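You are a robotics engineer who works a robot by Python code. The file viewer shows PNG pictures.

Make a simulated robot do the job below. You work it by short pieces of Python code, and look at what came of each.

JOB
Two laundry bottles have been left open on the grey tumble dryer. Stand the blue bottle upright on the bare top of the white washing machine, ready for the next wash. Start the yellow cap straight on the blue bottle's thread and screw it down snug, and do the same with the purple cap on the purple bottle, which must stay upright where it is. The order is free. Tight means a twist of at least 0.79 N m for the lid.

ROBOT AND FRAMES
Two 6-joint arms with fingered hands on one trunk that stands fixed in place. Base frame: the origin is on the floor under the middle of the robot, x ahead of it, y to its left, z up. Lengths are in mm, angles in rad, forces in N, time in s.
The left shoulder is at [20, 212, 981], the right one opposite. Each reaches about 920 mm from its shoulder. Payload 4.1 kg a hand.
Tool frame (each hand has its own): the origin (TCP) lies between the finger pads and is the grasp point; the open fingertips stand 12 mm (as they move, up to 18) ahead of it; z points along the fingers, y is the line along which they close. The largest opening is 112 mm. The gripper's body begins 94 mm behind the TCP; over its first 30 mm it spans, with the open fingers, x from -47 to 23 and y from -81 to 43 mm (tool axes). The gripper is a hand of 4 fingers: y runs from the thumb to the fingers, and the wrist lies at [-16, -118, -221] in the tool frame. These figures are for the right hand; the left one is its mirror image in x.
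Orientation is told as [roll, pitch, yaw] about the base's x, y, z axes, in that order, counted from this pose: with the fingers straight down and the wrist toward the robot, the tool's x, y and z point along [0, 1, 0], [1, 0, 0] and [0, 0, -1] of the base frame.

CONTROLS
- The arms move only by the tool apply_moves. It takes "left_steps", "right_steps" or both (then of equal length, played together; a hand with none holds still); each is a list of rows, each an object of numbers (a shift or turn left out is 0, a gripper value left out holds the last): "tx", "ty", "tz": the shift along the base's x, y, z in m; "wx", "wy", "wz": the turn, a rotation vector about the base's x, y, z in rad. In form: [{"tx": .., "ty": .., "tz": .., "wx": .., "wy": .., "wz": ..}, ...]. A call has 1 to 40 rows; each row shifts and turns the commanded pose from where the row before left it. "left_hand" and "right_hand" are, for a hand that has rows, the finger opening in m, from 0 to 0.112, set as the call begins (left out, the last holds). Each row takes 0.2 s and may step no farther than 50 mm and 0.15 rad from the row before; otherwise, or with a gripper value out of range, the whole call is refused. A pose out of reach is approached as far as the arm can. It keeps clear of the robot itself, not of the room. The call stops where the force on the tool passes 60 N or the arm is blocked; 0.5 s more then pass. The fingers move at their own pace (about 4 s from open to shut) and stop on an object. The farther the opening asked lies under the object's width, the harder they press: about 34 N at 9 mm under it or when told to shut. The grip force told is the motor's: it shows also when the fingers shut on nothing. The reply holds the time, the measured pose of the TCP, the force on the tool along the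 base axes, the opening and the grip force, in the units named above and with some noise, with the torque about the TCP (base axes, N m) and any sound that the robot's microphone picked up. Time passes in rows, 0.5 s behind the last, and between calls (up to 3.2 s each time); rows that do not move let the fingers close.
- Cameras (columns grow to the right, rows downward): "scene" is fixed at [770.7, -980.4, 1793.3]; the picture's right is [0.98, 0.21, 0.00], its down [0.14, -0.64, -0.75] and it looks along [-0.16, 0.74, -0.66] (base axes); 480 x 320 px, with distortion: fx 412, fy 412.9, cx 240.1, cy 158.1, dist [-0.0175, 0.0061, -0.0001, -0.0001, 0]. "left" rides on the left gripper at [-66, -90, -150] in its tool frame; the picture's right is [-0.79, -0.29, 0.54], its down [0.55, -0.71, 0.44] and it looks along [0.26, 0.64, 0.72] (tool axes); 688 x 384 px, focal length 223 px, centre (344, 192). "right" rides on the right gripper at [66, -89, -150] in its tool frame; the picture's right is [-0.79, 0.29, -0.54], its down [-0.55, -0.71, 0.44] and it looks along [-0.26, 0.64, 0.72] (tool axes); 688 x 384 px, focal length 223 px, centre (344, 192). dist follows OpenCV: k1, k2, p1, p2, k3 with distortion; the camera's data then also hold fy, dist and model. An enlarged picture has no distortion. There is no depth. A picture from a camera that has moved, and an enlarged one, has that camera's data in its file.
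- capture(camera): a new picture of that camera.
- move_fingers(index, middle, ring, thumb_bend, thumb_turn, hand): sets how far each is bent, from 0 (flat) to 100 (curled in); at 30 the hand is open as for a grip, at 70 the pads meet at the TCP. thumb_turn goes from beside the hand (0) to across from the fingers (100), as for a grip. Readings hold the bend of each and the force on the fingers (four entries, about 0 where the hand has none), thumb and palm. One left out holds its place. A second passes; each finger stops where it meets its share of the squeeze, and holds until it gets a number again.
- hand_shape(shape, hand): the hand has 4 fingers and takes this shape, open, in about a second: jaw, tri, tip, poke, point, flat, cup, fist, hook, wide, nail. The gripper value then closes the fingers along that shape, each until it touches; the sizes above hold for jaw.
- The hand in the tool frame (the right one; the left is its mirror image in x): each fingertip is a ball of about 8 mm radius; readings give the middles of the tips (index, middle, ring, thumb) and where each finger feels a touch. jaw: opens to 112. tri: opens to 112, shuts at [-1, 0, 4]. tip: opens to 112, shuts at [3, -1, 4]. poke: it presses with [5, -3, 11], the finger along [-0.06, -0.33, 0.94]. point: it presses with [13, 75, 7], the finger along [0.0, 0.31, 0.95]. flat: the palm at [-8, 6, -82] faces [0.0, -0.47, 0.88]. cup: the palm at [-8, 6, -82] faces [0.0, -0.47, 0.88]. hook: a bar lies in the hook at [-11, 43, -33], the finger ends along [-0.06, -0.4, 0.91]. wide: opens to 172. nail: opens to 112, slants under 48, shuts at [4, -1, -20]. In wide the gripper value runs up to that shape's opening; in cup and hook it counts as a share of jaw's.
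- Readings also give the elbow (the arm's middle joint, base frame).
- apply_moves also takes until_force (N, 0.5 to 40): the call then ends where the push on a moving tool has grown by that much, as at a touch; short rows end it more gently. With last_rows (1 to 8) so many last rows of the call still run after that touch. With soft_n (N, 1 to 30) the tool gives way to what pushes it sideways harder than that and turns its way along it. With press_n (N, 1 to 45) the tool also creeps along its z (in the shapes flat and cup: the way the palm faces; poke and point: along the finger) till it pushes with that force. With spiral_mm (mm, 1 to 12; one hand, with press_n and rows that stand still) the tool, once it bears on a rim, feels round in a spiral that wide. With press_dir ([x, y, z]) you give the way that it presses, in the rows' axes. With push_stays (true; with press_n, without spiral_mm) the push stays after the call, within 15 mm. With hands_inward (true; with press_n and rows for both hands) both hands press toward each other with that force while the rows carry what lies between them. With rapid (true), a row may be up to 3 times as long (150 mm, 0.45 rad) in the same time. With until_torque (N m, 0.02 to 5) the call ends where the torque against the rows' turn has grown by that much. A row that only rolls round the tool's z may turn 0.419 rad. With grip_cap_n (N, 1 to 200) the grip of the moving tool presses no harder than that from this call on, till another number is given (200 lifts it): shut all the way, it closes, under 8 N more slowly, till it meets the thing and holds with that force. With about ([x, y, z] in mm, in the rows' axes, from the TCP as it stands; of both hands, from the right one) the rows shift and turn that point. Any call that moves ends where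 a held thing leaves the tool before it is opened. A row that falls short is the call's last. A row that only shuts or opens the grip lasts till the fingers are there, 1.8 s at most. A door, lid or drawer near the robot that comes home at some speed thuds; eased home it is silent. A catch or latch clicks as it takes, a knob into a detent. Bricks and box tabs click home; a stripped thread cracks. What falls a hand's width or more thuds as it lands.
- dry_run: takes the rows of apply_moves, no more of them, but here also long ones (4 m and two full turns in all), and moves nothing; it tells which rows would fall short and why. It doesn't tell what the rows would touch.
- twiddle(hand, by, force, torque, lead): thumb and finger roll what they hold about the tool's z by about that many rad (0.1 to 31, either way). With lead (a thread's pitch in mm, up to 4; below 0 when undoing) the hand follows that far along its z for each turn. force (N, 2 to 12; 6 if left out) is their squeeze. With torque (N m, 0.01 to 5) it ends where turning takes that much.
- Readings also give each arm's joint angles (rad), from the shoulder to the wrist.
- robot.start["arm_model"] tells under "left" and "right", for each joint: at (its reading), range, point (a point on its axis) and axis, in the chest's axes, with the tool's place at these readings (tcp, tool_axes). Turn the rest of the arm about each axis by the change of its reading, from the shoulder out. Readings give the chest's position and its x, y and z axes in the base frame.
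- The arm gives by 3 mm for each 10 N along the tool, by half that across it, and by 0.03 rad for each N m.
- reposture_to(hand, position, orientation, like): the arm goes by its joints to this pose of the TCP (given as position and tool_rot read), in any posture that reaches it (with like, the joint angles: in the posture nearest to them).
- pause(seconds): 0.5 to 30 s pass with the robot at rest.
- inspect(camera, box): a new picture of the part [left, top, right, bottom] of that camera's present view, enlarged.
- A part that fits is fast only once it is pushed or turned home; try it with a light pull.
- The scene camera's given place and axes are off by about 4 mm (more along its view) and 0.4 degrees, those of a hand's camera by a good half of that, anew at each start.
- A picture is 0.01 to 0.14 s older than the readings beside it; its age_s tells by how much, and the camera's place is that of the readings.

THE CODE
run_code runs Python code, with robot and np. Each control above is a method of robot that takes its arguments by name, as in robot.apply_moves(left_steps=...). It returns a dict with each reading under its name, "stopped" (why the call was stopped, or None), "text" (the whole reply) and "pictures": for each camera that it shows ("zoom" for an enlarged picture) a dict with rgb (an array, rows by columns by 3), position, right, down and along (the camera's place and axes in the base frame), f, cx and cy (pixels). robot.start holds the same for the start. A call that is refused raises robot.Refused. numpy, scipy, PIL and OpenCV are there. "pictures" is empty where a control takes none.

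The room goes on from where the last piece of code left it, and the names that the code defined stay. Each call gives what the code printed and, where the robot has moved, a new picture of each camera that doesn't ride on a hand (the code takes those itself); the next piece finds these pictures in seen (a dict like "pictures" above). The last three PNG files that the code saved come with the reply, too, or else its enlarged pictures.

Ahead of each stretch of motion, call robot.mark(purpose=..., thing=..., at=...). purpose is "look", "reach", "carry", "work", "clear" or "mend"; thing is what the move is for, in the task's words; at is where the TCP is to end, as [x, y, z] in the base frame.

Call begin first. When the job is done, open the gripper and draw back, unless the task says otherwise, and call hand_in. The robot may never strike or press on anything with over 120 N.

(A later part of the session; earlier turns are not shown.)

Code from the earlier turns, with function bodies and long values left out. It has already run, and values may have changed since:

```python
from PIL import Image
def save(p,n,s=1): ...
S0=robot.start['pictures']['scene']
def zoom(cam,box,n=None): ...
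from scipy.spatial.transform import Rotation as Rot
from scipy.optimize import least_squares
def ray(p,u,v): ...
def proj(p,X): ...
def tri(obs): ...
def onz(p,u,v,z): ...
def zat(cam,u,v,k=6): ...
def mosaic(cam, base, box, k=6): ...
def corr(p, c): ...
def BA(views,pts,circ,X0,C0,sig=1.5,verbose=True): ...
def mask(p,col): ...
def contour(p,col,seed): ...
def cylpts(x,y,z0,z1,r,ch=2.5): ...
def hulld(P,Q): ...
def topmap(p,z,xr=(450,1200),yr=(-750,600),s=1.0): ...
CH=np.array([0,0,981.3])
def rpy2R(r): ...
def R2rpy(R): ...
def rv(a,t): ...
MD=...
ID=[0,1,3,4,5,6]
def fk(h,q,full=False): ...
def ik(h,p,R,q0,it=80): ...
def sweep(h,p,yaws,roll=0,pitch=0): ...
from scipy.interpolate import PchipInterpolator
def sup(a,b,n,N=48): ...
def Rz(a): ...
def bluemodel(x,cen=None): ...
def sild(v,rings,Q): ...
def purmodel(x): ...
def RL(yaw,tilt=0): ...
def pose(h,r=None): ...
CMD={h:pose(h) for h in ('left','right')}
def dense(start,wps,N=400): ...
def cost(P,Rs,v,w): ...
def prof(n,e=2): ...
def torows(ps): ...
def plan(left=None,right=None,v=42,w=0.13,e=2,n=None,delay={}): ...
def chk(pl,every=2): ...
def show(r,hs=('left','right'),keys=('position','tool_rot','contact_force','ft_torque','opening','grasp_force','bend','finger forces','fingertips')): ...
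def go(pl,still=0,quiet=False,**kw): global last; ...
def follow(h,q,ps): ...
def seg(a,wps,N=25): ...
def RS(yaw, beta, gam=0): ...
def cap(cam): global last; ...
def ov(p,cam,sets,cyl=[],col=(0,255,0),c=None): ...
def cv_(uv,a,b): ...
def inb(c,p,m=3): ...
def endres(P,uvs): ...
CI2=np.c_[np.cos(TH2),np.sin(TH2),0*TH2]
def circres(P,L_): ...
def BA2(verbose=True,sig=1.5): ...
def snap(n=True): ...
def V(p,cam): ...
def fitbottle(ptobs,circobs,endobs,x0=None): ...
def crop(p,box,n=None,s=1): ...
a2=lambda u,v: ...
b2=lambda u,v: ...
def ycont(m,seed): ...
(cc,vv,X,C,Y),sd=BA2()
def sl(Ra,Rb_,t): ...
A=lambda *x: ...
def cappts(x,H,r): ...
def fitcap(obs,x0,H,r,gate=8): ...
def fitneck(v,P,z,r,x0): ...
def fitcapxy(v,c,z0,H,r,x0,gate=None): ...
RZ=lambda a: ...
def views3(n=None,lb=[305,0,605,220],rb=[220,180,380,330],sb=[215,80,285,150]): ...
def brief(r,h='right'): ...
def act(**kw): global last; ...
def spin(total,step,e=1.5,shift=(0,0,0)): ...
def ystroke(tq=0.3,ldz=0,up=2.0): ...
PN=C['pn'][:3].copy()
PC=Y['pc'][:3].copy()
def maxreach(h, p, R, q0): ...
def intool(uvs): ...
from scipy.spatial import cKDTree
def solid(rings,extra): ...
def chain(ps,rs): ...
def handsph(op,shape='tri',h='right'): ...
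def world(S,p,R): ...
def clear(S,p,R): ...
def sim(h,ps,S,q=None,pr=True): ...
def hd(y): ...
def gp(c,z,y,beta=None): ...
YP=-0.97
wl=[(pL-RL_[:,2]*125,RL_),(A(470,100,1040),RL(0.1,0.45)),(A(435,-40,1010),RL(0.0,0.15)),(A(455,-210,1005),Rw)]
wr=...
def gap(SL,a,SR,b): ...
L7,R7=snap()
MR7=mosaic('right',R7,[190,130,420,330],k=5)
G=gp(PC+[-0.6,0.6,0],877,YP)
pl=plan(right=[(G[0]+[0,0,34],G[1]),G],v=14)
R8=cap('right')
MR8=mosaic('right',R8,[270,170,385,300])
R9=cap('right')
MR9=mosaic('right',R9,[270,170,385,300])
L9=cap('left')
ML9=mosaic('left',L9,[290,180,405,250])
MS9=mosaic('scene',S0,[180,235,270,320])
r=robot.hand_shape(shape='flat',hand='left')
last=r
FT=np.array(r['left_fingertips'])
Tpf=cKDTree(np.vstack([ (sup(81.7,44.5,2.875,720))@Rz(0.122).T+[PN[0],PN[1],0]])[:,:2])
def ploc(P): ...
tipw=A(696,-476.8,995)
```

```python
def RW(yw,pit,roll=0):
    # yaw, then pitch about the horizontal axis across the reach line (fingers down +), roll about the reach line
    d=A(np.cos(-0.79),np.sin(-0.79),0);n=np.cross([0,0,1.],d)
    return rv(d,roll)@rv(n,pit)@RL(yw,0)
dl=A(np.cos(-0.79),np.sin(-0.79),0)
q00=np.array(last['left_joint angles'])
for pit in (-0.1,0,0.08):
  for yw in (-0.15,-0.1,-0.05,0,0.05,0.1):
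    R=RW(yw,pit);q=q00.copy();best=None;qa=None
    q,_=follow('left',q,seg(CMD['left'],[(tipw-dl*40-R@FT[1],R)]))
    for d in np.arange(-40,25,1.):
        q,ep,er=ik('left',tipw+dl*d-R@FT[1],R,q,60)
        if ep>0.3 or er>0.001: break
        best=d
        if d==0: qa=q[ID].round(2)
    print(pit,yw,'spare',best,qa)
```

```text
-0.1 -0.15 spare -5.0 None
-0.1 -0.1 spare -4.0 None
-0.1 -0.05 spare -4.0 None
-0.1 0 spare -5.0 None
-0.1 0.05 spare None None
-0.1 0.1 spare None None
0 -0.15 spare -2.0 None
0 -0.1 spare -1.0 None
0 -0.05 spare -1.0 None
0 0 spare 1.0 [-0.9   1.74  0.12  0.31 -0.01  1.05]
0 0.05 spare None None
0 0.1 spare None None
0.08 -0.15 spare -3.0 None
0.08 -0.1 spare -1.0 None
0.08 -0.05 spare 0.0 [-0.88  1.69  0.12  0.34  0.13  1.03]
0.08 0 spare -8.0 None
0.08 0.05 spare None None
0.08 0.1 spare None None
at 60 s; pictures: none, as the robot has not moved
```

```python
sh=MD['left']['pt'][1]+CH
for q5 in np.arange(-2.8,2.9,0.4):
    ds=[np.linalg.norm(fk('left',[0,1.6,0,q4,q5,0,0],True)[2][5]-sh) for q4 in np.arange(0.035,1.0,0.02)]
    print(round(q5,1),round(max(ds),1),round(0.035+0.02*np.argmax(ds),2),end=' | ')
print()
from scipy.optimize import minimize
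def tipL(q):
    p,R=fk('left',q);return p+R@FT[1]
for q5 in (-1.2,-0.8,-0.4,0,0.4,0.8,1.2,1.6,2.0,2.4,2.7):
    best=None
    for q7 in np.arange(-3,3,0.5):
        s=minimize(lambda x:-np.linalg.norm(tipL([0,1.6,0,x[0],q5,x[1],q7])-sh),[0.3,0.1],bounds=[(0.06,1),(-1,1)])
        if best is None or s.fun<best[0]: best=(s.fun,s.x,q7)
    print(q5,round(-best[0],1),best[1],best[2])
print('needed',np.linalg.norm(tipw-sh))
for yw in (-0.1,-0.05,0,0.05):
  for d in (0,4,8):
    R=RW(yw,0);t=A(690,-479.5,995)+dl*d
    pl=plan(left=[(t-dl*40-R@FT[1],R),(t-R@FT[1],R)],v=25)
    print(yw,d,robot.dry_run(left_steps=torows(pl['left']),right_steps=[dict(tz=0.28/ (len(pl['left'])-1))]*(len(pl['left'])-1))['text'].split('right fingertips')[0])
```

```text
-2.8 663.2 0.3 | -2.4 667.2 0.38 | -2.0 670.3 0.42 | -1.6 671.7 0.44 | -1.2 670.7 0.42 | -0.8 667.7 0.38 | -0.4 663.7 0.32 | -0.0 660.1 0.24 | 0.4 657.5 0.14 | 0.8 656.3 0.08 | 1.2 656.0 0.04 | 1.6 655.9 0.04 | 2.0 656.0 0.04 | 2.4 656.5 0.08 | 2.8 657.8 0.16 | 
-1.2 978.4 [ 0.37  -0.043] 1.5
-0.8 976.2 [ 0.362 -0.11 ] 1.5
-0.4 972.3 [ 0.311 -0.033] 1.0
0 968.6 [0.226 0.065] 0.5
0.4 966.1 [0.134 0.123] 0.5
0.8 964.9 [0.06 0.17] 0.5
1.2 964.4 [0.06  0.182] 0.5
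1.6 964.3 [0.06  0.195] 0.5
2.0 964.5 [0.06  0.208] 0.5
2.4 965.0 [0.069 0.223] 0.5
2.7 965.9 [0.125 0.258] 0.5
needed 965.1276495883848
-0.1 0 right hand would fall short: row 8, 9, 10, 11, 12, 13, 14 (row 8: the arm can't take that pose from this posture; short by 6.0 mm and 0.0 rad; another posture of the arm reaches the last pose)
left fingertips at the last pose, as now bent (base frame): [[680.0, -471.0, 1019.0], [689.0, -479.0, 991.0], [677.0, -475.0, 964.0], [635.0, -442.0, 1053.0]]

-0.1 4 left hand would fall short: row 14 (row 14: the arm is stretched; short by 5.0 mm and 0.0 rad; another posture of the arm reaches the last pose)
right hand would fall short: row 8, 9, 10, 11, 12, 13, 14 (row 8: the arm can't take that pose from this posture; short by 6.0 mm and 0.0 rad; another posture of the arm reaches the last pose)
left fingertips at the last pose, as now bent (base frame): [[683.0, -474.0, 1019.0], [692.0, -482.0, 991.0], [680.0, -478.0, 964.0], [638.0, -445.0, 1053.0]]

-0.1 8 left hand would fall short: row 15 (row 15: the arm is stretched; short by 6.0 mm and 0.0 rad; another posture of the arm reaches the last pose)
right hand would fall short: row 9, 10, 11, 12, 13, 14, 15 (row 9: the arm can't take that pose from this posture; short by 15.0 mm and 0.0 rad; another posture of the arm reaches the last pose)
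left fingertips at the last pose, as now bent (base frame): [[686.0, -476.0, 1019.0], [695.0, -484.0, 991.0], [683.0, -480.0, 964.0], [641.0, -448.0, 1053.0]]

-0.05 0 left hand would fall short: row 14 (row 14: the arm is stretched; short by 5.0 mm and 0.0 rad; another posture of the arm reaches the last pose)
right hand would fall short: row 8, 9, 10, 11, 12, 13, 14 (row 8: the arm can't take that pose from this posture; short by 6.0 mm and 0.0 rad; another posture of the arm reaches the last pose)
left fingertips at the last pose, as now bent (base frame): [[679.0, -471.0, 1019.0], [689.0, -479.0, 991.0], [677.0, -475.0, 964.0], [634.0, -445.0, 1053.0]]

-0.05 4 left hand would fall short: row 15 (row 15: the arm is stretched; short by 5.0 mm and 0.0 rad; another posture of the arm reaches the last pose)
right hand would fall short: row 9, 10, 11, 12, 13, 14, 15 (row 9: the arm can't take that pose from this posture; short by 15.0 mm and 0.0 rad; another posture of the arm reaches the last pose)
left fingertips at the last pose, as now bent (base frame): [[682.0, -474.0, 1019.0], [692.0, -482.0, 991.0], [680.0, -478.0, 964.0], [636.0, -448.0, 1053.0]]

-0.05 8 left hand would fall short: row 14, 15 (row 14: the arm is stretched; short by 7.0 mm and 0.0 rad; another posture of the arm reaches the last pose)
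right hand would fall short: row 9, 10, 11, 12, 13, 14, 15 (row 9: the arm can't take that pose from this posture; short by 15.0 mm and 0.0 rad; another posture of the arm reaches the last pose)
left fingertips at the last pose, as now bent (base frame): [[685.0, -477.0, 1019.0], [695.0, -485.0, 991.0], [683.0, -481.0, 964.0], [639.0, -451.0, 1053.0]]

0 0 left hand would fall short: row 15 (row 15: the arm is stretched; short by 6.0 mm and 0.0 rad; another posture of the arm reaches the last pose)
right hand would fall short: row 9, 10, 11, 12, 13, 14, 15 (row 9: the arm can't take that pose from this posture; short by 15.0 mm and 0.0 rad; another posture of the arm reaches the last pose)
left fingertips at the last pose, as now bent (base frame): [[679.0, -472.0, 1019.0], [689.0, -479.0, 991.0], [677.0, -476.0, 964.0], [632.0, -448.0, 1053.0]]

0 4 left hand would fall short: row 14, 15 (row 14: the arm is stretched; short by 4.0 mm and 0.0 rad; another posture of the arm reaches the last pose)
right hand would fall short: row 9, 10, 11, 12, 13, 14, 15 (row 9: the arm can't take that pose from this posture; short by 15.0 mm and 0.0 rad; another posture of the arm reaches the last pose)
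left fingertips at the last pose, as now bent (base frame): [[682.0, -475.0, 1019.0], [692.0, -482.0, 991.0], [680.0, -479.0, 964.0], [635.0, -451.0, 1053.0]]

0 8 left hand would fall short: row 14, 15 (row 14: the arm is stretched; short by 7.0 mm and 0.0 rad; no clear posture reaches the last pose from here)
right hand would fall short: row 9, 10, 11, 12, 13, 14, 15 (row 9: the arm can't take that pose from this posture; short by 15.0 mm and 0.0 rad; another posture of the arm reaches the last pose)
left fingertips at the last pose, as now bent (base frame): [[685.0, -477.0, 1019.0], [695.0, -484.0, 991.0], [683.0, -481.0, 964.0], [638.0, -453.0, 1053.0]]

0.05 0 left hand would fall short: row 15 (row 15: the arm is stretched; short by 5.0 mm and 0.0 rad; no clear posture reaches the last pose from here)
right hand would fall short: row 9, 10, 11, 12, 13, 14, 15 (row 9: the arm can't take that pose from this posture; short by 15.0 mm and 0.0 rad; another posture of the arm reaches the last pose)
left fingertips at the last pose, as now bent (base frame): [[679.0, -472.0, 1019.0], [689.0, -479.0, 991.0], [677.0, -476.0, 964.0], [631.0, -451.0, 1053.0]]

0.05 4 left hand would fall short: row 15 (row 15: the arm is stretched; short by 8.0 mm and 0.0 rad; no clear posture reaches the last pose from here)
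right hand would fall short: row 9, 10, 11, 12, 13, 14, 15 (row 9: the arm can't take that pose from this posture; short by 15.0 mm and 0.0 rad; another posture of the arm reaches the last pose)
left fingertips at the last pose, as now bent (base frame): [[682.0, -475.0, 1019.0], [692.0, -481.0, 991.0], [680.0, -479.0, 964.0], [633.0, -453.0, 1053.0]]

0.05 8 left hand would fall short: row 14, 15 (row 14: the arm is stretched; short by 5.0 mm and 0.0 rad; no clear posture reaches the last pose from here)
right hand would fall short: row 9, 10, 11, 12, 13, 14, 15 (row 9: the arm can't take that pose from this posture; short by 15.0 mm and 0.0 rad; another posture of the arm reaches the last pose)
left fingertips at the last pose, as now bent (base frame): [[685.0, -478.0, 1019.0], [695.0, -484.0, 991.0], [683.0, -482.0, 964.0], [636.0, -456.0, 1053.0]]
at 60 s; pictures: scene
```

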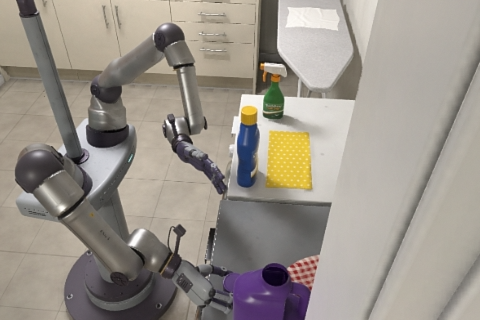

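```python
def solveL(tip,q5,q6,roll,qi):
    def f(x):
        q=[x[0],x[1],0,x[2],q5,q6,x[3]];p,R=fk('left',q);a=R@A(0,.6,.8);n=np.cross([0,0,1.],a);n/=np.linalg.norm(n)
        return np.r_[p+R@FT[1]-tip,100*(np.arctan2(-R[:,0]@n,-R[:,0]@np.cross(a,n))-roll)]
    s=least_squares(f,np.clip([qi[0],qi[1],qi[3],qi[6]],[-2.2,-1.4,.061,-3.9],[2.2,2,2.5,3.9]),bounds=([-2.25,-1.46,0.06,-4],[2.25,2.05,2.56,4]));x=s.x
    return np.array([x[0],x[1],0,x[2],q5,q6,x[3]]),np.linalg.norm(s.fun)
far=tipw+dl*30
for q5 in (-0.4,-0.8,-1.2,-1.5):
    for q6 in (0.12,0.2):
        q,e=solveL(far,q5,q6,0,[-.9,1.6,0,.4,q5,q6,1.3-q5]);p,R=fk('left',q)
        print(q5,q6,'spare',round(30-e,1),q[ID].round(2),'rpy',R2rpy(R).round(2))
```

```text
-0.4 0.12 spare -0.2 [-0.91  1.71  0.18 -0.4   0.12  1.73] rpy [-1.43  0.07  0.  ]
-0.4 0.2 spare -4.5 [-0.92  1.71  0.14 -0.4   0.2   1.72] rpy [-1.39  0.08  0.02]
-0.8 0.12 spare -0.4 [-0.91  1.71  0.23 -0.8   0.12  2.13] rpy [-1.4   0.08  0.04]
-0.8 0.2 spare -6.1 [-0.93  1.71  0.2  -0.8   0.2   2.13] rpy [-1.36  0.09  0.08]
-1.2 0.12 spare -0.6 [-0.89  1.71  0.27 -1.2   0.12  2.53] rpy [-1.39  0.09  0.08]
-1.2 0.2 spare -6.9 [-0.92  1.71  0.26 -1.2   0.2   2.53] rpy [-1.36  0.09  0.13]
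-1.5 0.12 spare -0.9 [-0.87  1.71  0.3  -1.5   0.12  2.83] rpy [-1.39  0.08  0.1 ]
-1.5 0.2 spare -7.1 [-0.9   1.71  0.29 -1.5   0.2   2.84] rpy [-1.37  0.08  0.16]
at 60 s; pictures: none, as the robot has not moved
```

```python
for q5 in (-0.4,-0.8,-1.2,-1.5):
    for q6 in (-0.1,-0.17,-0.25):
        q,e=solveL(far,q5,q6,0,[-.9,1.6,0,.4,q5,q6,1.3-q5]);p,R=fk('left',q)
        print(q5,q6,'spare',round(30-e,1),q[ID].round(2),'rpy',R2rpy(R).round(2))
SF=handsph(0,'flat','left')
q,e=solveL(far,-1.1,-0.17,0,[-.9,1.6,0,.4,-1.1,-.17,2.4]);Rw2=fk('left',q)[1]
for d in (10,5,0,-5,-15,-30):
    q,ep,er=ik('left',tipw+dl*d-Rw2@FT[1],Rw2,q+[0,-.03,0,.08,0,-.03,0],200);print(d,q[ID].round(2),round(ep,2))
    if d==-15: qT=q.copy()
for t in np.linspace(0,1,11):
    q=q00*(1-t)+qT*t;p,R,P,Ax=fk('left',q,True)
    J=np.array([np.r_[np.cross(Ax[i],p-P[i])/300,Ax[i]] for i in ID]).T
    print(round(t,1),p.round(),(p+R@FT[1]).round(),R2rpy(R).round(2),clear(SF,p,R),'det %.3f'%np.linalg.det(J))
```

```text
-0.4 -0.1 spare 6.4 [-0.88  1.71  0.28 -0.4  -0.1   1.74] rpy [-1.53  0.02 -0.04]
-0.4 -0.17 spare 7.0 [-0.87  1.71  0.31 -0.4  -0.17  1.74] rpy [-1.56  0.   -0.05]
-0.4 -0.25 spare 6.7 [-0.86  1.71  0.35 -0.4  -0.25  1.74] rpy [-1.6  -0.02 -0.06]
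-0.8 -0.1 spare 9.3 [-0.85  1.71  0.31 -0.8  -0.1   2.12] rpy [-1.5   0.04 -0.05]
-0.8 -0.17 spare 10.5 [-0.84  1.71  0.33 -0.8  -0.17  2.12] rpy [-1.52  0.03 -0.08]
-0.8 -0.25 spare 10.9 [-0.82  1.71  0.36 -0.8  -0.25  2.11] rpy [-1.56  0.01 -0.11]
-1.2 -0.1 spare 10.1 [-0.82  1.71  0.31 -1.2  -0.1   2.5 ] rpy [-1.46  0.06 -0.06]
-1.2 -0.17 spare 11.5 [-0.8   1.71  0.33 -1.2  -0.17  2.49] rpy [-1.48  0.05 -0.1 ]
-1.2 -0.25 spare 11.8 [-0.78  1.71  0.34 -1.2  -0.25  2.48] rpy [-1.51  0.04 -0.14]
-1.5 -0.1 spare 9.3 [-0.8   1.71  0.31 -1.5  -0.1   2.79] rpy [-1.44  0.07 -0.05]
-1.5 -0.17 spare 10.4 [-0.78  1.71  0.31 -1.5  -0.17  2.78] rpy [-1.45  0.07 -0.09]
-1.5 -0.25 spare 10.4 [-0.75  1.71  0.32 -1.5  -0.25  2.76] rpy [-1.47  0.06 -0.15]
10 [-0.83  1.65  0.42 -0.85 -0.18  2.16] 0.04
5 [-0.85  1.59  0.54 -0.62 -0.21  1.93] 0.0
0 [-0.85  1.54  0.62 -0.51 -0.23  1.82] 0.01
-5 [-0.86  1.51  0.69 -0.43 -0.26  1.74] 0.0
-15 [-0.86  1.45  0.8  -0.35 -0.31  1.66] 0.0
-30 [-0.87  1.38  0.94 -0.27 -0.38  1.58] 0.0
0.0 [ 458. -210. 1007.] [ 574. -200.  995.] [-1.57  0.02 -0.08] [103, 303, 113] det -1.249
0.1 [ 414. -245.  974.] [ 526. -260.  944.] [-1.56  0.18 -0.31] [143, 270, 999] det -1.226
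0.2 [ 386. -263.  929.] [ 489. -291.  882.] [-1.49  0.34 -0.45] [131, 263, 999] det -1.187
0.3 [ 381. -271.  880.] [ 478. -297.  820.] [-1.37  0.49 -0.48] [116, 263, 999] det -1.127
0.4 [ 401. -275.  836.] [ 497. -291.  771.] [-1.21  0.58 -0.38] [100, 261, 999] det -1.026
0.5 [ 442. -284.  808.] [ 541. -284.  746.] [-1.05  0.58 -0.23] [87, 247, 999] det -0.858
0.6 [ 496. -302.  803.] [ 599. -288.  750.] [-0.97  0.49 -0.08] [81, 215, -124] det -0.613
0.7 [ 548. -332.  825.] [ 656. -309.  785.] [-1.01  0.37  0.01] [86, 168, -91] det -0.306
0.8 [ 585. -374.  873.] [ 695. -348.  844.] [-1.13  0.25  0.04] [104, 116, -34] det 0.014
0.9 [ 595. -424.  938.] [ 708. -402.  918.] [-1.31  0.14  0.01] [132, 65, 38] det 0.281
1.0 [ 570. -475. 1009.] [ 685. -466.  995.] [-1.49  0.05 -0.1 ] [167, 13, 114] det 0.433
at 60 s; pictures: none, as the robot has not moved
```

```python
HV=gp(PN,1171,-1.08)
wc=[(G[0]+[-10,10,60],RS(-0.82,1.0)),(A(648,-405,1080),RS(-0.62,1.0)),(A(680,-440,1182),RS(-0.8,1.0)),HV]
plc=plan(right=wc,v=30);n=len(plc['right'])-1;print(n)
tip0=CMD['left'][0]+CMD['left'][1]@FT[1];tip1=tipw-dl*15
def lpath(n,d0=3):
    ss=np.r_[[0]*d0,prof(n-d0,2)]
    f5=PchipInterpolator([0,.45,.65,.85,1],[q00[4],2.0,1.2,0.2,qT[4]]);f6=PchipInterpolator([0,.45,.65,.85,1],[q00[5],.42,.2,-.08,qT[5]])
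    fp=PchipInterpolator([0,.45,.65,.85,1],[0,.66,.87,.96,1])
    out=[];q=q00.copy();qs=[]
    for s in ss:
        if s==0: out.append(CMD['left']);qs.append(q);continue
        q,e=solveL(tip0+(tip1-tip0)*fp(s),float(f5(s)),float(f6(s)),0,q);out.append(fk('left',q));qs.append(q)
    return [(p,Rot.from_matrix(R).as_matrix()) for p,R in out],qs
lp,qs=lpath(n)
capS=np.vstack([handsph(46)]+[[*(RS(0,1.0).T@(3*hd(0)+A(22*np.cos(a),22*np.sin(a),z))),6] for a in np.arange(0,6.2,.4) for z in (-23,-8,6)])
for i,((p,R),q) in enumerate(zip(lp,qs)):
    P,Ax=fk('left',q,True)[2:];J=np.array([np.r_[np.cross(Ax[k],p-P[k])/300,Ax[k]] for k in ID]).T
    print(i,p.round(),R2rpy(R).round(2),q[ID].round(2),'wrist',P[5].round(),clear(SF,p,R),'gap',gap(SF,(p,R),capS,plc['right'][i]),'det %.2f'%np.linalg.det(J))
qh=sim('right',plc['right'],capS)
ext=[(lp[-1][0]+dl*d,lp[-1][1]) for d in (8,16,23)]
rl=torows(lp+ext);print(max(np.linalg.norm([r_['wx'],r_['wy'],r_['wz']]) for r_ in rl),max(np.linalg.norm([r_['tx'],r_['ty'],r_['tz']]) for r_ in rl))
print(robot.dry_run(left_steps=rl,right_steps=torows(plc['right'])+[{}]*3)['text'])
```

```text
16
0 [ 458. -210. 1009.] [-1.57  0.02 -0.08] [-0.38  0.86  2.    2.47  1.03 -1.57] wrist [357.  19. 994.] [103, 302, 114] gap 170 det -1.25
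1 [ 458. -210. 1009.] [-1.57  0.02 -0.08] [-0.38  0.86  2.    2.47  1.03 -1.57] wrist [357.  19. 994.] [103, 302, 114] gap 172 det -1.25
2 [ 458. -210. 1009.] [-1.57  0.02 -0.08] [-0.38  0.86  2.    2.47  1.03 -1.57] wrist [357.  19. 994.] [103, 302, 114] gap 178 det -1.25
3 [ 458. -210. 1009.] [-1.57  0.02 -0.08] [-0.38  0.86  2.    2.47  1.03 -1.57] wrist [357.  19. 994.] [103, 302, 114] gap 182 det -1.25
4 [ 464. -224. 1008.] [-1.55  0.02 -0.09] [-0.4   0.87  1.95  2.47  0.99 -1.55] wrist [365.   7. 998.] [107, 287, 115] gap 163 det -1.27
5 [ 478. -254. 1010.] [-1.53  0.03 -0.11] [-0.44  0.91  1.81  2.44  0.88 -1.47] wrist [ 385.  -20. 1006.] [116, 250, 115] gap 126 det -1.27
6 [ 493. -287. 1011.] [-1.51  0.05 -0.14] [-0.49  0.96  1.65  2.37  0.75 -1.35] wrist [ 408.  -50. 1014.] [113, 210, 115] gap 86 det -1.22
7 [ 507. -318. 1012.] [-1.49  0.06 -0.17] [-0.53  1.01  1.47  2.27  0.63 -1.2 ] wrist [ 428.  -79. 1022.] [100, 173, 115] gap 56 det -1.09
8 [ 521. -348. 1013.] [-1.46  0.08 -0.18] [-0.58  1.07  1.29  2.14  0.52 -1.03] wrist [ 445. -109. 1030.] [96, 138, 115] gap 38 det -0.92
9 [ 533. -378. 1014.] [-1.45  0.09 -0.17] [-0.63  1.14  1.11  1.99  0.41 -0.82] wrist [ 457. -139. 1037.] [103, 107, 115] gap 50 det -0.73
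10 [ 545. -406. 1015.] [-1.43  0.11 -0.17] [-0.69  1.21  0.91  1.69  0.32 -0.48] wrist [ 468. -168. 1043.] [114, 76, 115] gap 72 det -0.56
11 [ 555. -433. 1016.] [-1.41  0.12 -0.14] [-0.76  1.29  0.74  1.28  0.22 -0.02] wrist [ 472. -198. 1051.] [134, 51, 115] gap 90 det -0.42
12 [ 561. -454. 1017.] [-1.4   0.13 -0.08] [-0.84  1.34  0.66  0.86  0.11  0.46] wrist [ 464. -225. 1055.] [161, 37, 115] gap 105 det -0.25
13 [ 566. -469. 1016.] [-1.41  0.12 -0.03] [-0.89  1.4   0.67  0.4  -0.02  0.95] wrist [ 457. -245. 1049.] [180, 27, 114] gap 116 det -0.05
14 [ 568. -476. 1014.] [-1.45  0.09 -0.03] [-0.9   1.43  0.72  0.02 -0.15  1.33] wrist [ 459. -251. 1035.] [183, 19, 114] gap 122 det 0.17
15 [ 570. -476. 1011.] [-1.48  0.06 -0.07] [-0.88  1.44  0.78 -0.25 -0.26  1.58] wrist [ 468. -247. 1022.] [173, 15, 114] gap 127 det 0.36
16 [ 570. -475. 1010.] [-1.5   0.05 -0.09] [-0.86  1.45  0.8  -0.35 -0.31  1.66] wrist [ 473. -243. 1016.] [167, 13, 114] gap 130 det 0.43
r 0 [ 649. -421.  877.] [ 0.59  0.64  1.71  2.48  0.48 -1.82] dq 0.00 err 0.0 [323, 17, -1]
r 1 [ 648. -420.  887.] [ 0.58  0.62  1.69  2.39  0.45 -1.74] dq 0.08 err 0.0 [324, 18, 9]
r 2 [ 645. -417.  910.] [ 0.56  0.57  1.63  2.14  0.38 -1.49] dq 0.25 err 0.0 [327, 19, 32]
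r 3 [ 643. -413.  938.] [ 0.51  0.53  1.57  1.8   0.33 -1.14] dq 0.35 err 0.0 [325, 19, 60]
r 4 [ 642. -411.  966.] [ 0.46  0.49  1.51  1.47  0.32 -0.81] dq 0.34 err 0.0 [323, 19, 88]
r 5 [ 643. -409.  994.] [ 0.42  0.46  1.47  1.21  0.34 -0.53] dq 0.28 err 0.0 [322, 18, 116]
r 6 [ 645. -408. 1022.] [ 0.38  0.43  1.42  1.    0.37 -0.31] dq 0.22 err 0.0 [322, 15, 144]
r 7 [ 647. -408. 1050.] [ 0.36  0.42  1.36  0.84  0.42 -0.14] dq 0.17 err 0.0 [325, 21, 172]
r 8 [ 651. -411. 1078.] [0.33 0.4  1.3  0.7  0.46 0.01] dq 0.15 err 0.0 [331, 35, 200]
r 9 [ 657. -415. 1105.] [0.3  0.4  1.24 0.57 0.49 0.16] dq 0.15 err 0.0 [340, 48, 227]
r 10 [ 664. -422. 1131.] [0.27 0.4  1.18 0.43 0.5  0.32] dq 0.16 err 0.0 [353, 40, 253]
r 11 [ 676. -435. 1153.] [0.24 0.41 1.11 0.28 0.5  0.51] dq 0.18 err 0.0 [373, 36, 275]
r 12 [ 692. -454. 1166.] [0.23 0.46 1.03 0.12 0.5  0.68] dq 0.18 err 0.0 [397, 26, 288]
r 13 [ 711. -474. 1172.] [ 0.22  0.52  0.94 -0.02  0.51  0.85] dq 0.16 err 0.0 [420, 12, 294]
r 14 [ 730. -494. 1173.] [ 0.22  0.59  0.82 -0.15  0.53  0.99] dq 0.14 err 0.0 [443, 6, 295]
r 15 [ 746. -512. 1172.] [ 0.22  0.68  0.67 -0.23  0.58  1.08] dq 0.15 err 0.0 [457, 5, 294]
r 16 [ 753. -519. 1171.] [ 0.22  0.72  0.59 -0.26  0.62  1.1 ] dq 0.09 err 0.1 [457, 4, 293]
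0.06450147060856436 0.03634776139531138
left hand would fall short: row 19 (row 19: the arm is stretched; short by 7.0 mm and 0.0 rad; another posture of the arm reaches the last pose)
left fingertips at the last pose, as now bent (base frame): [[693.0, -476.0, 1020.0], [701.0, -482.0, 991.0], [688.0, -476.0, 965.0], [650.0, -450.0, 1058.0]]
right fingertips at the last pose, as now bent (base frame): [[776.0, -544.0, 1177.0], [766.0, -550.0, 1160.0], [683.0, -530.0, 1183.0], [740.0, -489.0, 1171.0]]
at 60 s; pictures: scene
```

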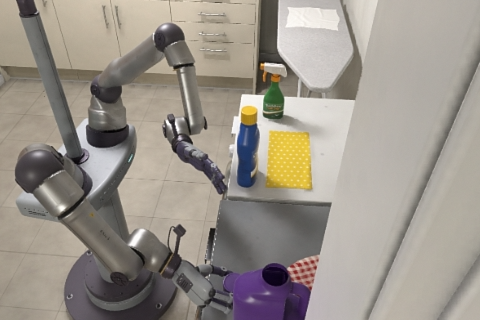

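```python
HV=gp(PN,1174,-1.12)
wc=[(G[0]+[-10,10,60],RS(-0.82,1.0)),(A(648,-405,1080),RS(-0.62,1.0)),(A(676,-436,1186),RS(-0.8,1.0)),HV]
plc=plan(right=wc,v=30);n=len(plc['right'])-1
mid=(lp[11][0]*.3+lp[12][0]*.7,sl(lp[11][1],lp[12][1],.7))
lpp=[CMD['left']]*(n+1-10)+lp[4:12]+[mid,lp[12]]
print(n,[gap(SF,a,capS,b) for a,b in zip(lpp,plc['right'])])
for t in np.linspace(0,1,6):
    p,R=fk('left',qs[12]*(1-t)+qT*t);print((p+R@FT[1]).round(),clear(SF,p,R))
pl={'left':lpp,'right':plc['right']}
t=robot.dry_run(**{h+'_steps':torows(pl[h]) for h in pl})['text'];print(t)
if t.startswith('every row'):
    robot.mark(purpose='carry',thing='purple cap',at=[753,-519,1126])
    r=go(pl);print(r['right_joint angles'],r['left_joint angles'])
    L10,R10=snap(False)
    u=proj(L10,PN+[0,0,20])[0];ML10=mosaic('left',L10,[int(u[0])-80,int(u[1])-60,int(u[0])+80,int(u[1])+60])
    MR10=mosaic('right',R10,[270,170,400,320]);MS10=mosaic('scene',S0,[240,215,320,300])
    save(ML10,'a.png');save(MR10,'b.png');save(MS10,'c.png',2)
```

```text
16 [170, 172, 178, 182, 178, 177, 176, 165, 140, 119, 113, 120, 128, 132, 135, 141, 143]
[ 675. -442.  995.] [161, 37, 115]
[ 694. -426.  981.] [155, 47, 101]
[ 706. -419.  979.] [153, 52, 98]
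[ 711. -423.  983.] [154, 47, 103]
[ 704. -440.  991.] [158, 33, 110]
[ 685. -466.  995.] [167, 13, 114]
every row is in reach
left fingertips at the last pose, as now bent (base frame): [[668.0, -438.0, 1021.0], [674.0, -441.0, 991.0], [660.0, -432.0, 967.0], [628.0, -418.0, 1064.0]]
right fingertips at the last pose, as now bent (base frame): [[775.0, -545.0, 1180.0], [765.0, -550.0, 1163.0], [683.0, -527.0, 1185.0], [741.0, -488.0, 1174.0]]
t 64.2 stopped: None
left {'position': [558.0, -453.0, 1013.7], 'tool_rot': [-1.395, 0.132, -0.074], 'contact_force': [-0.4, -0.1, -0.2], 'ft_torque': [-0.01, 0.03, -0.01], 'opening': 0.0, 'grasp_force': 0.1, 'bend': [0.0, 0.0, 0.0, 70.0, 0.0], 'finger forces': [0.0, 0.1, 0.1, 0.0, 0.0, 0.0], 'fingertips': [[-16.7, 107.5, -27.5], [11.4, 117.5, -23.4], [39.3, 108.9, -28.3], [-44.6, 61.6, -50.1]]}
right {'position': [752.0, -519.4, 1174.8], 'tool_rot': [1.0, 0.0, -1.122], 'contact_force': [-0.2, 0.2, 0.1], 'ft_torque': [0.04, 0.01, -0.04], 'opening': 44.0, 'grasp_force': 33.2, 'bend': [53.0, 53.0, 100.0, 55.0, 100.0], 'finger forces': [16.4, 17.1, 0.1, 0.0, 34.2, 0.1], 'fingertips': [[9.4, 31.5, 4.4], [-11.6, 32.1, 4.6], [-26.8, -24.5, -63.3], [-0.5, -34.3, 3.0]]}
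  > right_touch: [[7.8, 26.8, 2.1], [-11.4, 27.3, 4.5], -, [-0.6, -28.3, 2.9]]
  > left joints allow a turn about the tool's z of: [0.0, 0.0]
  > right joints allow a turn about the tool's z of: [0.0, -0.175]
[0.208, 0.691, 0.0, 0.675, -0.375, 0.567, 1.234] [-0.838, 1.34, 0.0, 0.677, 0.92, 0.108, 0.396]
at 64 s; pictures: scene, a.png, b.png, c.png
```

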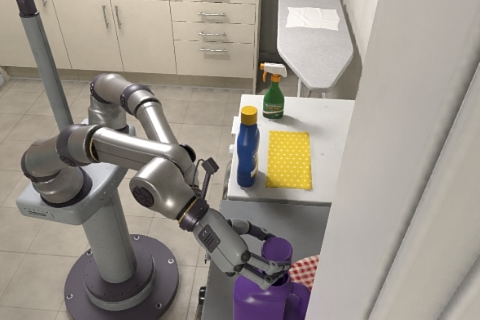

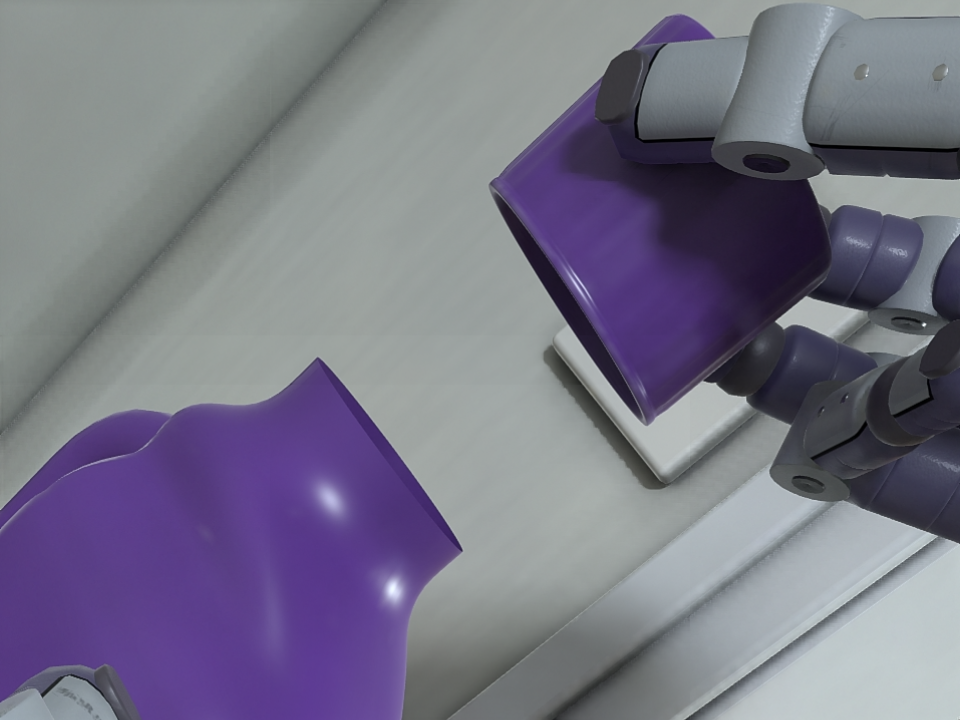

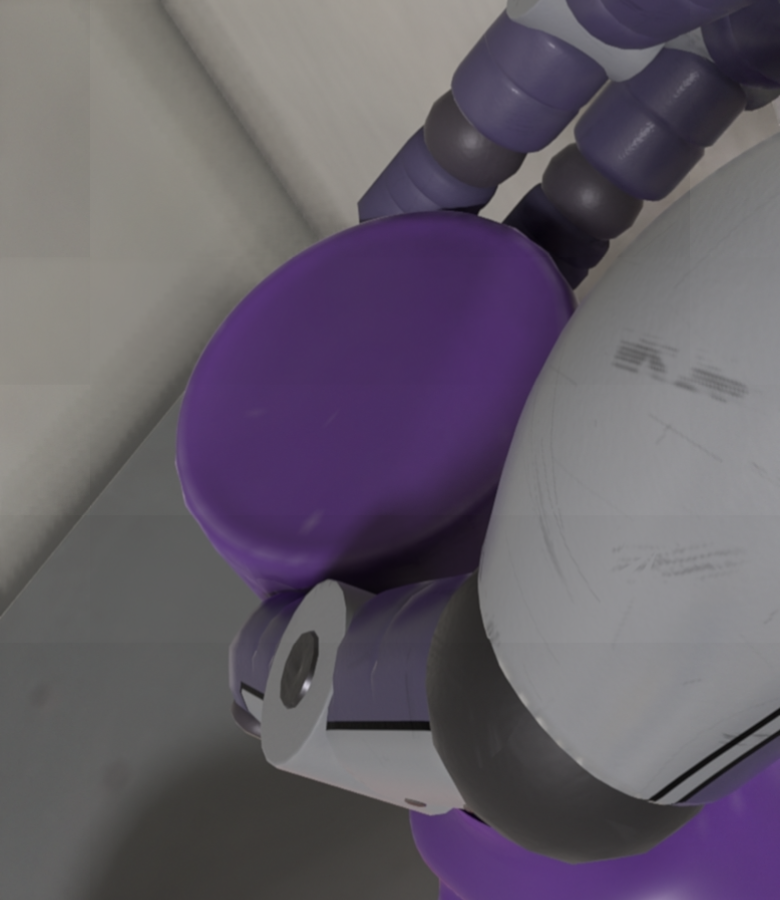

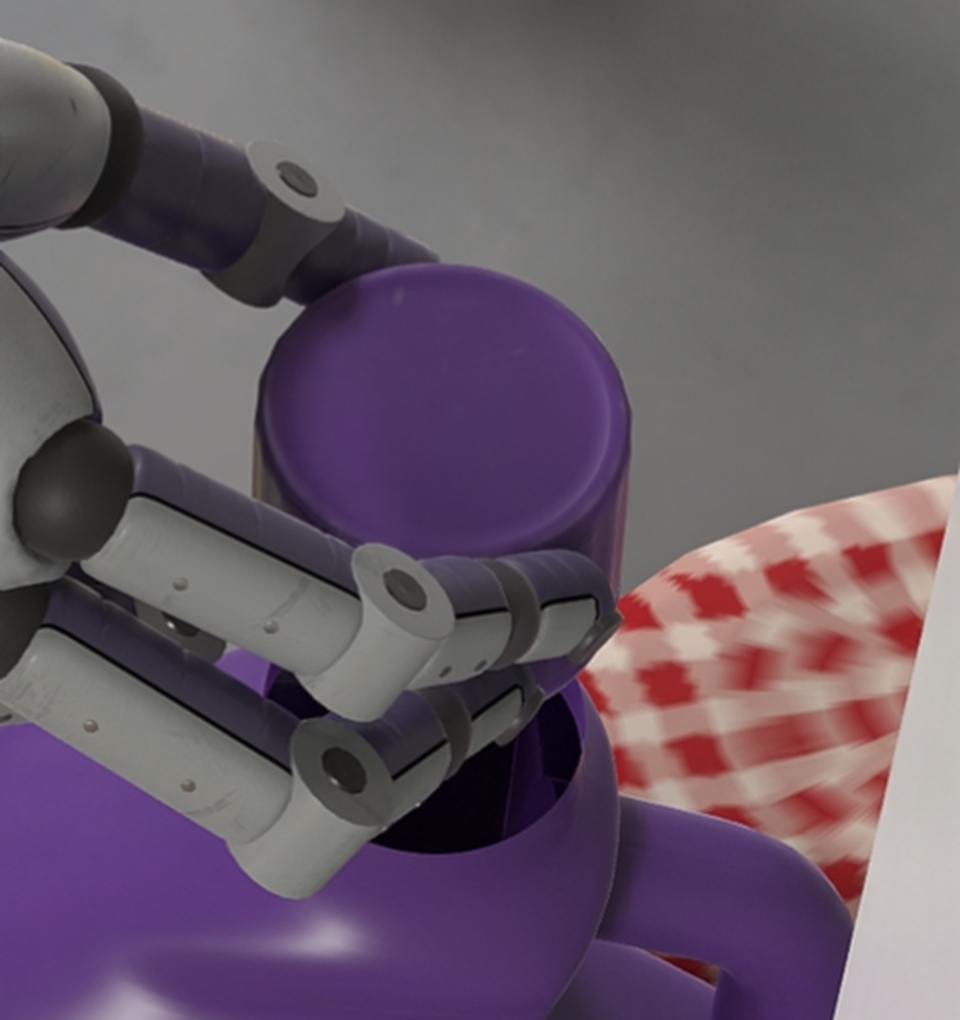

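```python
FT=np.array(last['left_fingertips'])
vl,vs=V(ML10,'left'),V(MS10,'scene')
cL=np.array([(489,186),(520,155),(560,117),(665,18),(685,16),(831,250),(822,279),(770,322),(700,381),(648,425),(520,246),(570,329),(610,386)],float)
cS=np.array([(445,262),(520,280),(590,330),(631,420),(626,530),(256,420),(253,480),(283,335),(370,272)],float)/2
nS=np.array([(440,853),(520,836),(570,785),(581,740),(267,690)],float)/2
def f(x,tilt=True):
    v=dict(vl);v['position']=vl['position']+x[8:11]
    xc=np.r_[x[:3],x[3:5]*tilt];N=x[5:8]+26.0*CI2
    return np.r_[hulld(proj(v,cappts(xc,40.7,x[11])),cL),hulld(proj(vs,cappts(xc,40.7,x[11])),cS),circres(proj(vs,N),nS),endres(proj(v,N[:-1]),[(318,357),(463,551)]),x[8:11]/1.0,(x[5:8]-PN)/0.7,x[3:5]/0.05]
for tilt in (True,False):
    s=least_squares(f,np.r_[PN+[0,0,44],0,0,PN,0,0,0,27.9],args=(tilt,),x_scale='jac',loss='soft_l1');print(s.x,'offset',s.x[:3]-s.x[5:8],np.std(s.fun))
print(s.fun.round(1),CMD['right'][0])
```

```text
[ 754.248 -519.791 1144.062   -0.002   -0.033  755.589 -517.631 1101.243
   -0.506   -0.886    1.367   28.468] offset [-1.342 -2.16  42.819] 0.8744135086796987
[ 753.534 -519.991 1144.184   -0.       0.     755.434 -517.816 1101.051
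   -1.611   -0.378    1.218   28.601] offset [-1.901 -2.176 43.133] 1.424605791287442
[ 1.4  1.4 -0.  -2.  -0.2 -2.2  0.8  0.  -0.3  0.1 -6.4 -2.2  0.   0.5
 -0.1 -1.2 -2.7  1.4  0.5 -0.4 -0.2  0.2 -1.8  0.6  0.4 -1.2 -1.4  0.2
  0.1 -0.2 -0.7 -1.6 -0.4  1.2  0.4  0.1 -1.8 -0.   0. ] [ 752.456 -519.176 1174.   ]
at 64 s; pictures: none, as the robot has not moved
```

```python
cor=RS(-1.12,1.0).T@rv(A(0,1,0),0.025)@RS(-1.12,1.0)
AX=A(755.4,-517.7,0)
def gq(z,y,c=True):
    return (AX+[0,0,z]-Rz(y+1.12)@A(1.0,-0.4,0),RS(y,1.0)@(cor if c else np.eye(3)))
pl={'right':[CMD['right']]+[gq(z,min(-0.98,-1.12+(1172-z)*0.004)) for z in np.arange(1172,1118,-3.)]}
print(robot.dry_run(right_steps=torows(pl['right']))['text'])
r=go(pl,until_force=5);print(r['right_joint angles'])
def pviews():
    L,R=snap(False)
    u=proj(L,PN+[-20,20,-30])[0];a=mosaic('left',L,[int(u[0])-130,int(u[1])-90,int(u[0])+130,int(u[1])+90],k=4.5)
    b=mosaic('right',R,[270,170,400,320]);c=mosaic('scene',S0,[220,215,320,320])
    save(a,'a.png');save(b,'b.png');save(c,'c.png',1.5);return a,b,c
ML11,MR11,MS11=pviews()
```

```text
every row is in reach
right fingertips at the last pose, as now bent (base frame): [[780.0, -540.0, 1127.0], [771.0, -546.0, 1110.0], [686.0, -535.0, 1135.0], [738.0, -488.0, 1120.0]]
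t 68.5 stopped: stopped in row 18 (right hand): the force on the tool changed by as much as was asked; the commanded pose now lies on the row's line, as far along as the tool got
right {'position': [756.1, -518.2, 1128.1], 'tool_rot': [0.974, 0.01, -0.987], 'contact_force': [-1.8, 1.0, 0.3], 'ft_torque': [-0.02, 0.0, 0.02], 'opening': 44.0, 'grasp_force': 34.0, 'bend': [53.0, 53.0, 100.0, 55.0, 100.0], 'finger forces': [15.9, 16.0, 0.0, 0.0, 34.5, 0.1], 'fingertips': [[9.8, 31.3, 4.1], [-11.6, 32.1, 4.6], [-26.8, -24.5, -63.3], [-0.5, -34.3, 3.0]]}
  > right_touch: [[7.4, 27.0, 1.8], [-11.7, 26.6, 3.8], -, [0.2, -29.0, 3.0]]
  > right joints allow a turn about the tool's z of: [0.0, -0.698]
  > stopped in row 18 (right hand): the force on the tool changed by as much as was asked; the commanded pose now lies on the row's line, as far along as the tool got
[0.271, 0.768, 0.0, 0.552, -0.059, 0.644, 0.876]
at 69 s; pictures: scene, a.png, b.png, c.png
```

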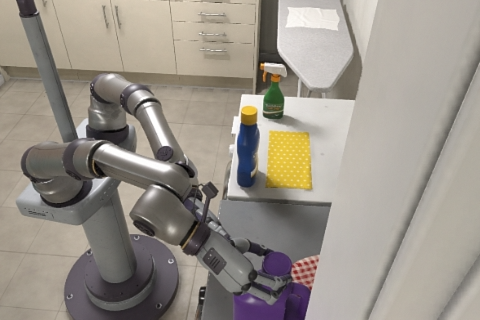

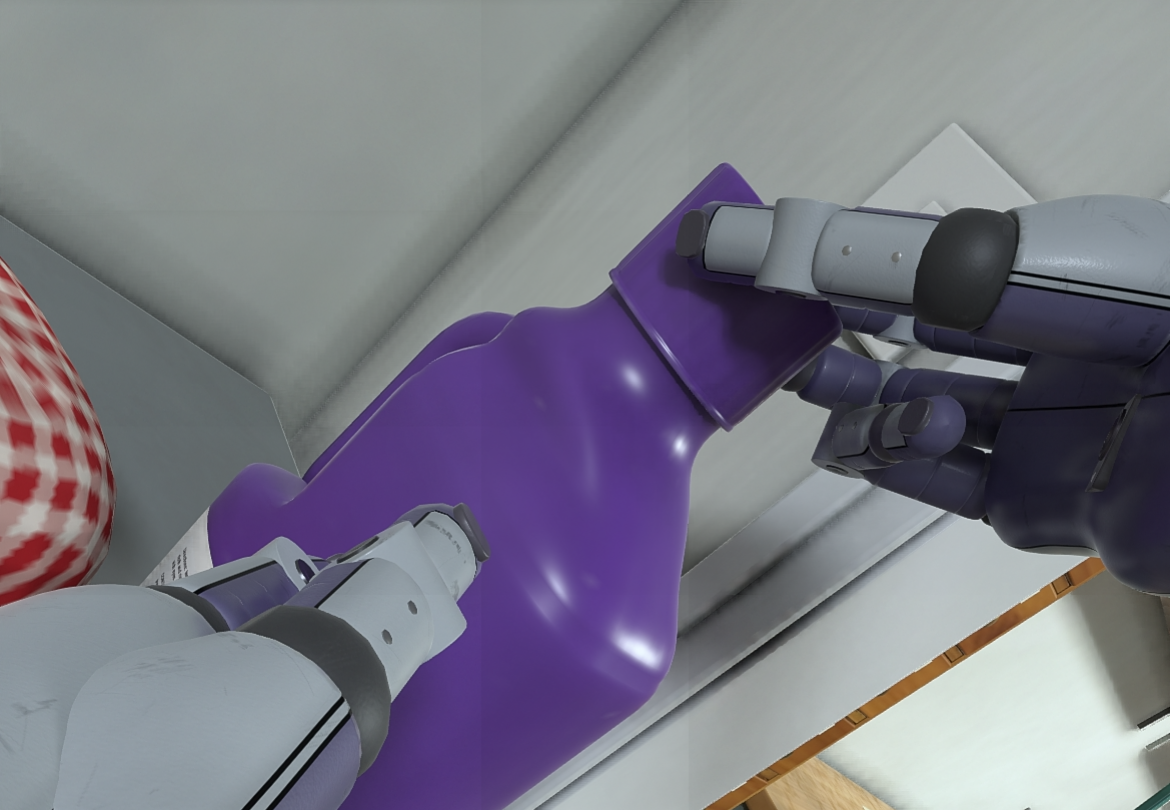

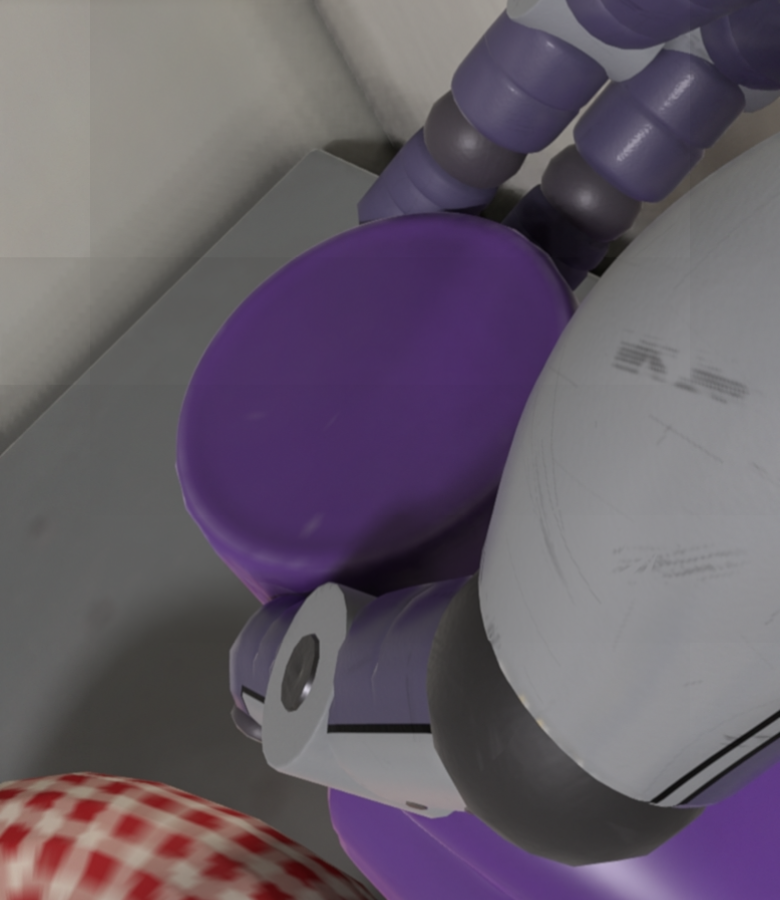

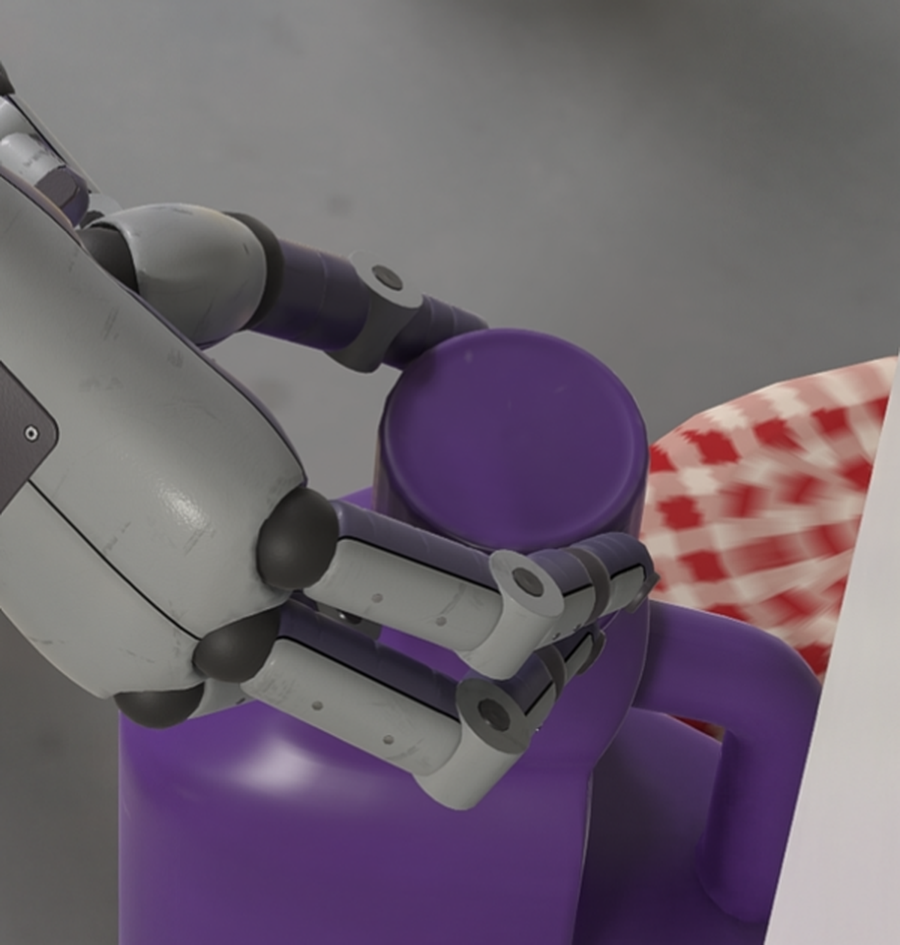

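```python
ql=np.array(last['left_joint angles'])
q,e=solveL(far,-1.1,-0.2,0,[-.9,1.6,0,.4,-1.1,-.2,2.4]);Rw2=Rot.from_matrix(fk('left',q)[1]).as_matrix();print('spare',30-e)
pT=tipw-dl*12-Rw2@FT[1]
qT,ep,er=ik('left',pT,Rw2,qT,200);print(qT,ep,pT,R2rpy(Rw2))
SF=np.vstack([SF,np.r_[FT[3],10]])
for t in np.linspace(0,1,9):
    p,R=fk('left',ql*(1-t)+qT*t);print((p+R@FT[1]).round(),clear(SF,p,R),gap(SF,(p,R),handsph(46),pose('right')))
print('gaps in stroke',[gap(SF,(pT+dl*14,Rw2),handsph(66),gq(1124,y)) for y in np.arange(-1,-2.01,-.2)])
robot.mark(purpose='reach',thing='purple bottle',at=[float(x) for x in pT+dl*12])
try:
    r=robot.reposture_to(hand='left',position=[float(x) for x in pT],orientation=[float(x) for x in R2rpy(Rw2)],like=[float(x) for x in qT]);last=r;show(r);print(r['left_joint angles']);CMD['left']=pose('left')
except robot.Refused as e: print('refused',e)
```

```text
spare 11.051411574039506
[-0.856  1.47   0.     0.781 -0.429 -0.328  1.73 ] 0.002080438809156016 [ 568.515 -478.581 1009.4  ] [-1.503  0.039 -0.117]
[ 677. -436.  992.] [161, 38, 111] 119
[ 691. -424.  980.] [156, 46, 100] 128
[ 702. -415.  975.] [153, 52, 95] 130
[ 711. -411.  975.] [150, 55, 95] 130
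[ 716. -412.  978.] [150, 53, 98] 127
[ 717. -419.  983.] [151, 47, 103] 122
[ 713. -430.  989.] [155, 36, 108] 113
[ 703. -447.  993.] [160, 22, 113] 105
[ 688. -468.  995.] [166, 8, 114] 104
gaps in stroke [89, 91, 86, 80, 82, 81]
t 70.7 stopped: None
left {'position': [569.2, -478.2, 1009.9], 'tool_rot': [-1.498, 0.041, -0.118], 'contact_force': [0.1, -0.5, -0.4], 'ft_torque': [-0.02, 0.01, 0.0], 'opening': 0.0, 'grasp_force': 0.1, 'bend': [0.0, 0.0, 0.0, 70.0, 0.0], 'finger forces': [0.1, 0.1, 0.0, 0.1, 0.0, 0.1], 'fingertips': [[-16.7, 107.5, -27.5], [11.4, 117.5, -23.4], [39.3, 108.9, -28.3], [-44.6, 61.6, -50.1]]}
right {'position': [756.1, -518.1, 1128.2], 'tool_rot': [0.974, 0.011, -0.987], 'contact_force': [-2.0, 1.1, 0.5], 'ft_torque': [-0.01, 0.05, -0.01], 'opening': 44.0, 'grasp_force': 34.1, 'bend': [53.0, 53.0, 100.0, 55.0, 100.0], 'finger forces': [15.8, 16.3, 0.0, 0.1, 34.5, 0.1], 'fingertips': [[9.8, 31.3, 4.1], [-11.6, 32.1, 4.6], [-26.8, -24.5, -63.3], [-0.5, -34.3, 3.0]]}
  > right_touch: [[7.6, 27.6, 2.6], [-10.9, 27.1, 3.7], -, [0.0, -28.5, 3.2]]
[-0.805, 1.524, 0.0, 0.358, 1.169, 0.195, 0.138]
at 71 s; pictures: scene
```

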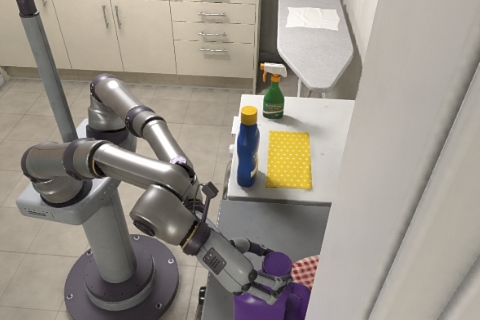

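```python
ql=np.array(last['left_joint angles']);pL,RL_=pose('left');print('tip now',pL+RL_@FT[1],tipL(ql))
tgt=A(688.5,-482.0,995)
q,e=solveL(tgt+dl*1.5,1.2,0.19,0,ql);pE,RE=fk('left',q);RE=Rot.from_matrix(RE).as_matrix();print(q,e,tipL(q),Tpf.query(tipL(q)[:2])[0]-8)
pE=tgt+dl*1.0-RE@FT[1]
pl={'left':[CMD['left']]+[(CMD['left'][0]*(1-t)+pE*t,sl(CMD['left'][1],RE,t)) for t in (.25,.5,.7,.85,.95,1)]}
print(robot.dry_run(left_steps=torows(pl['left']))['text'])
r=go(pl,until_force=2.5);print(r['left_joint angles']);pL,RL_=pose('left');print('tip now',pL+RL_@FT[1],Tpf.query((pL+RL_@FT[1])[:2])[0]-8)
```

```text
tip now [ 688.236 -467.975  995.424] [ 687.861 -468.237  995.602]
[-0.814  1.709  0.     0.06   1.2    0.19   0.142] 1.7465690107482885 [ 688.344 -481.809  994.976] -0.86930040487937
every row is in reach
left fingertips at the last pose, as now bent (base frame): [[678.0, -476.0, 1023.0], [689.0, -483.0, 995.0], [681.0, -479.0, 967.0], [635.0, -449.0, 1049.0]]
t 72.5 stopped: stopped in row 6 (left hand): the force on the tool changed by as much as was asked; the commanded pose now lies on the row's line, as far along as the tool got
left {'position': [571.1, -492.1, 1004.7], 'tool_rot': [-1.591, -0.018, -0.084], 'contact_force': [-0.4, 2.4, -0.3], 'ft_torque': [0.03, 0.0, 0.22], 'opening': 0.0, 'grasp_force': 0.0, 'bend': [0.0, 0.0, 0.0, 70.0, 0.0], 'finger forces': [0.0, 2.2, 0.0, 0.0, 0.0, 0.0], 'fingertips': [[-16.7, 107.5, -27.5], [11.4, 117.5, -23.4], [39.3, 108.9, -28.3], [-44.6, 61.6, -50.1]]}
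  > left_touch: [-, [11.2, 120.9, -17.3], -, -]
  > right_touch: [[7.6, 27.9, 2.3], [-10.9, 27.1, 3.7], -, [-0.2, -28.6, 2.9]]
  > left joints allow a turn about the tool's z of: [0.0, 0.0]
  > stopped in row 6 (left hand): the force on the tool changed by as much as was asked; the commanded pose now lies on the row's line, as far along as the tool got
[-0.808, 1.681, 0.0, 0.11, 1.276, 0.178, 0.059]
tip now [ 690.323 -478.891  994.946] 0.768185320778791
at 72 s; pictures: scene
```

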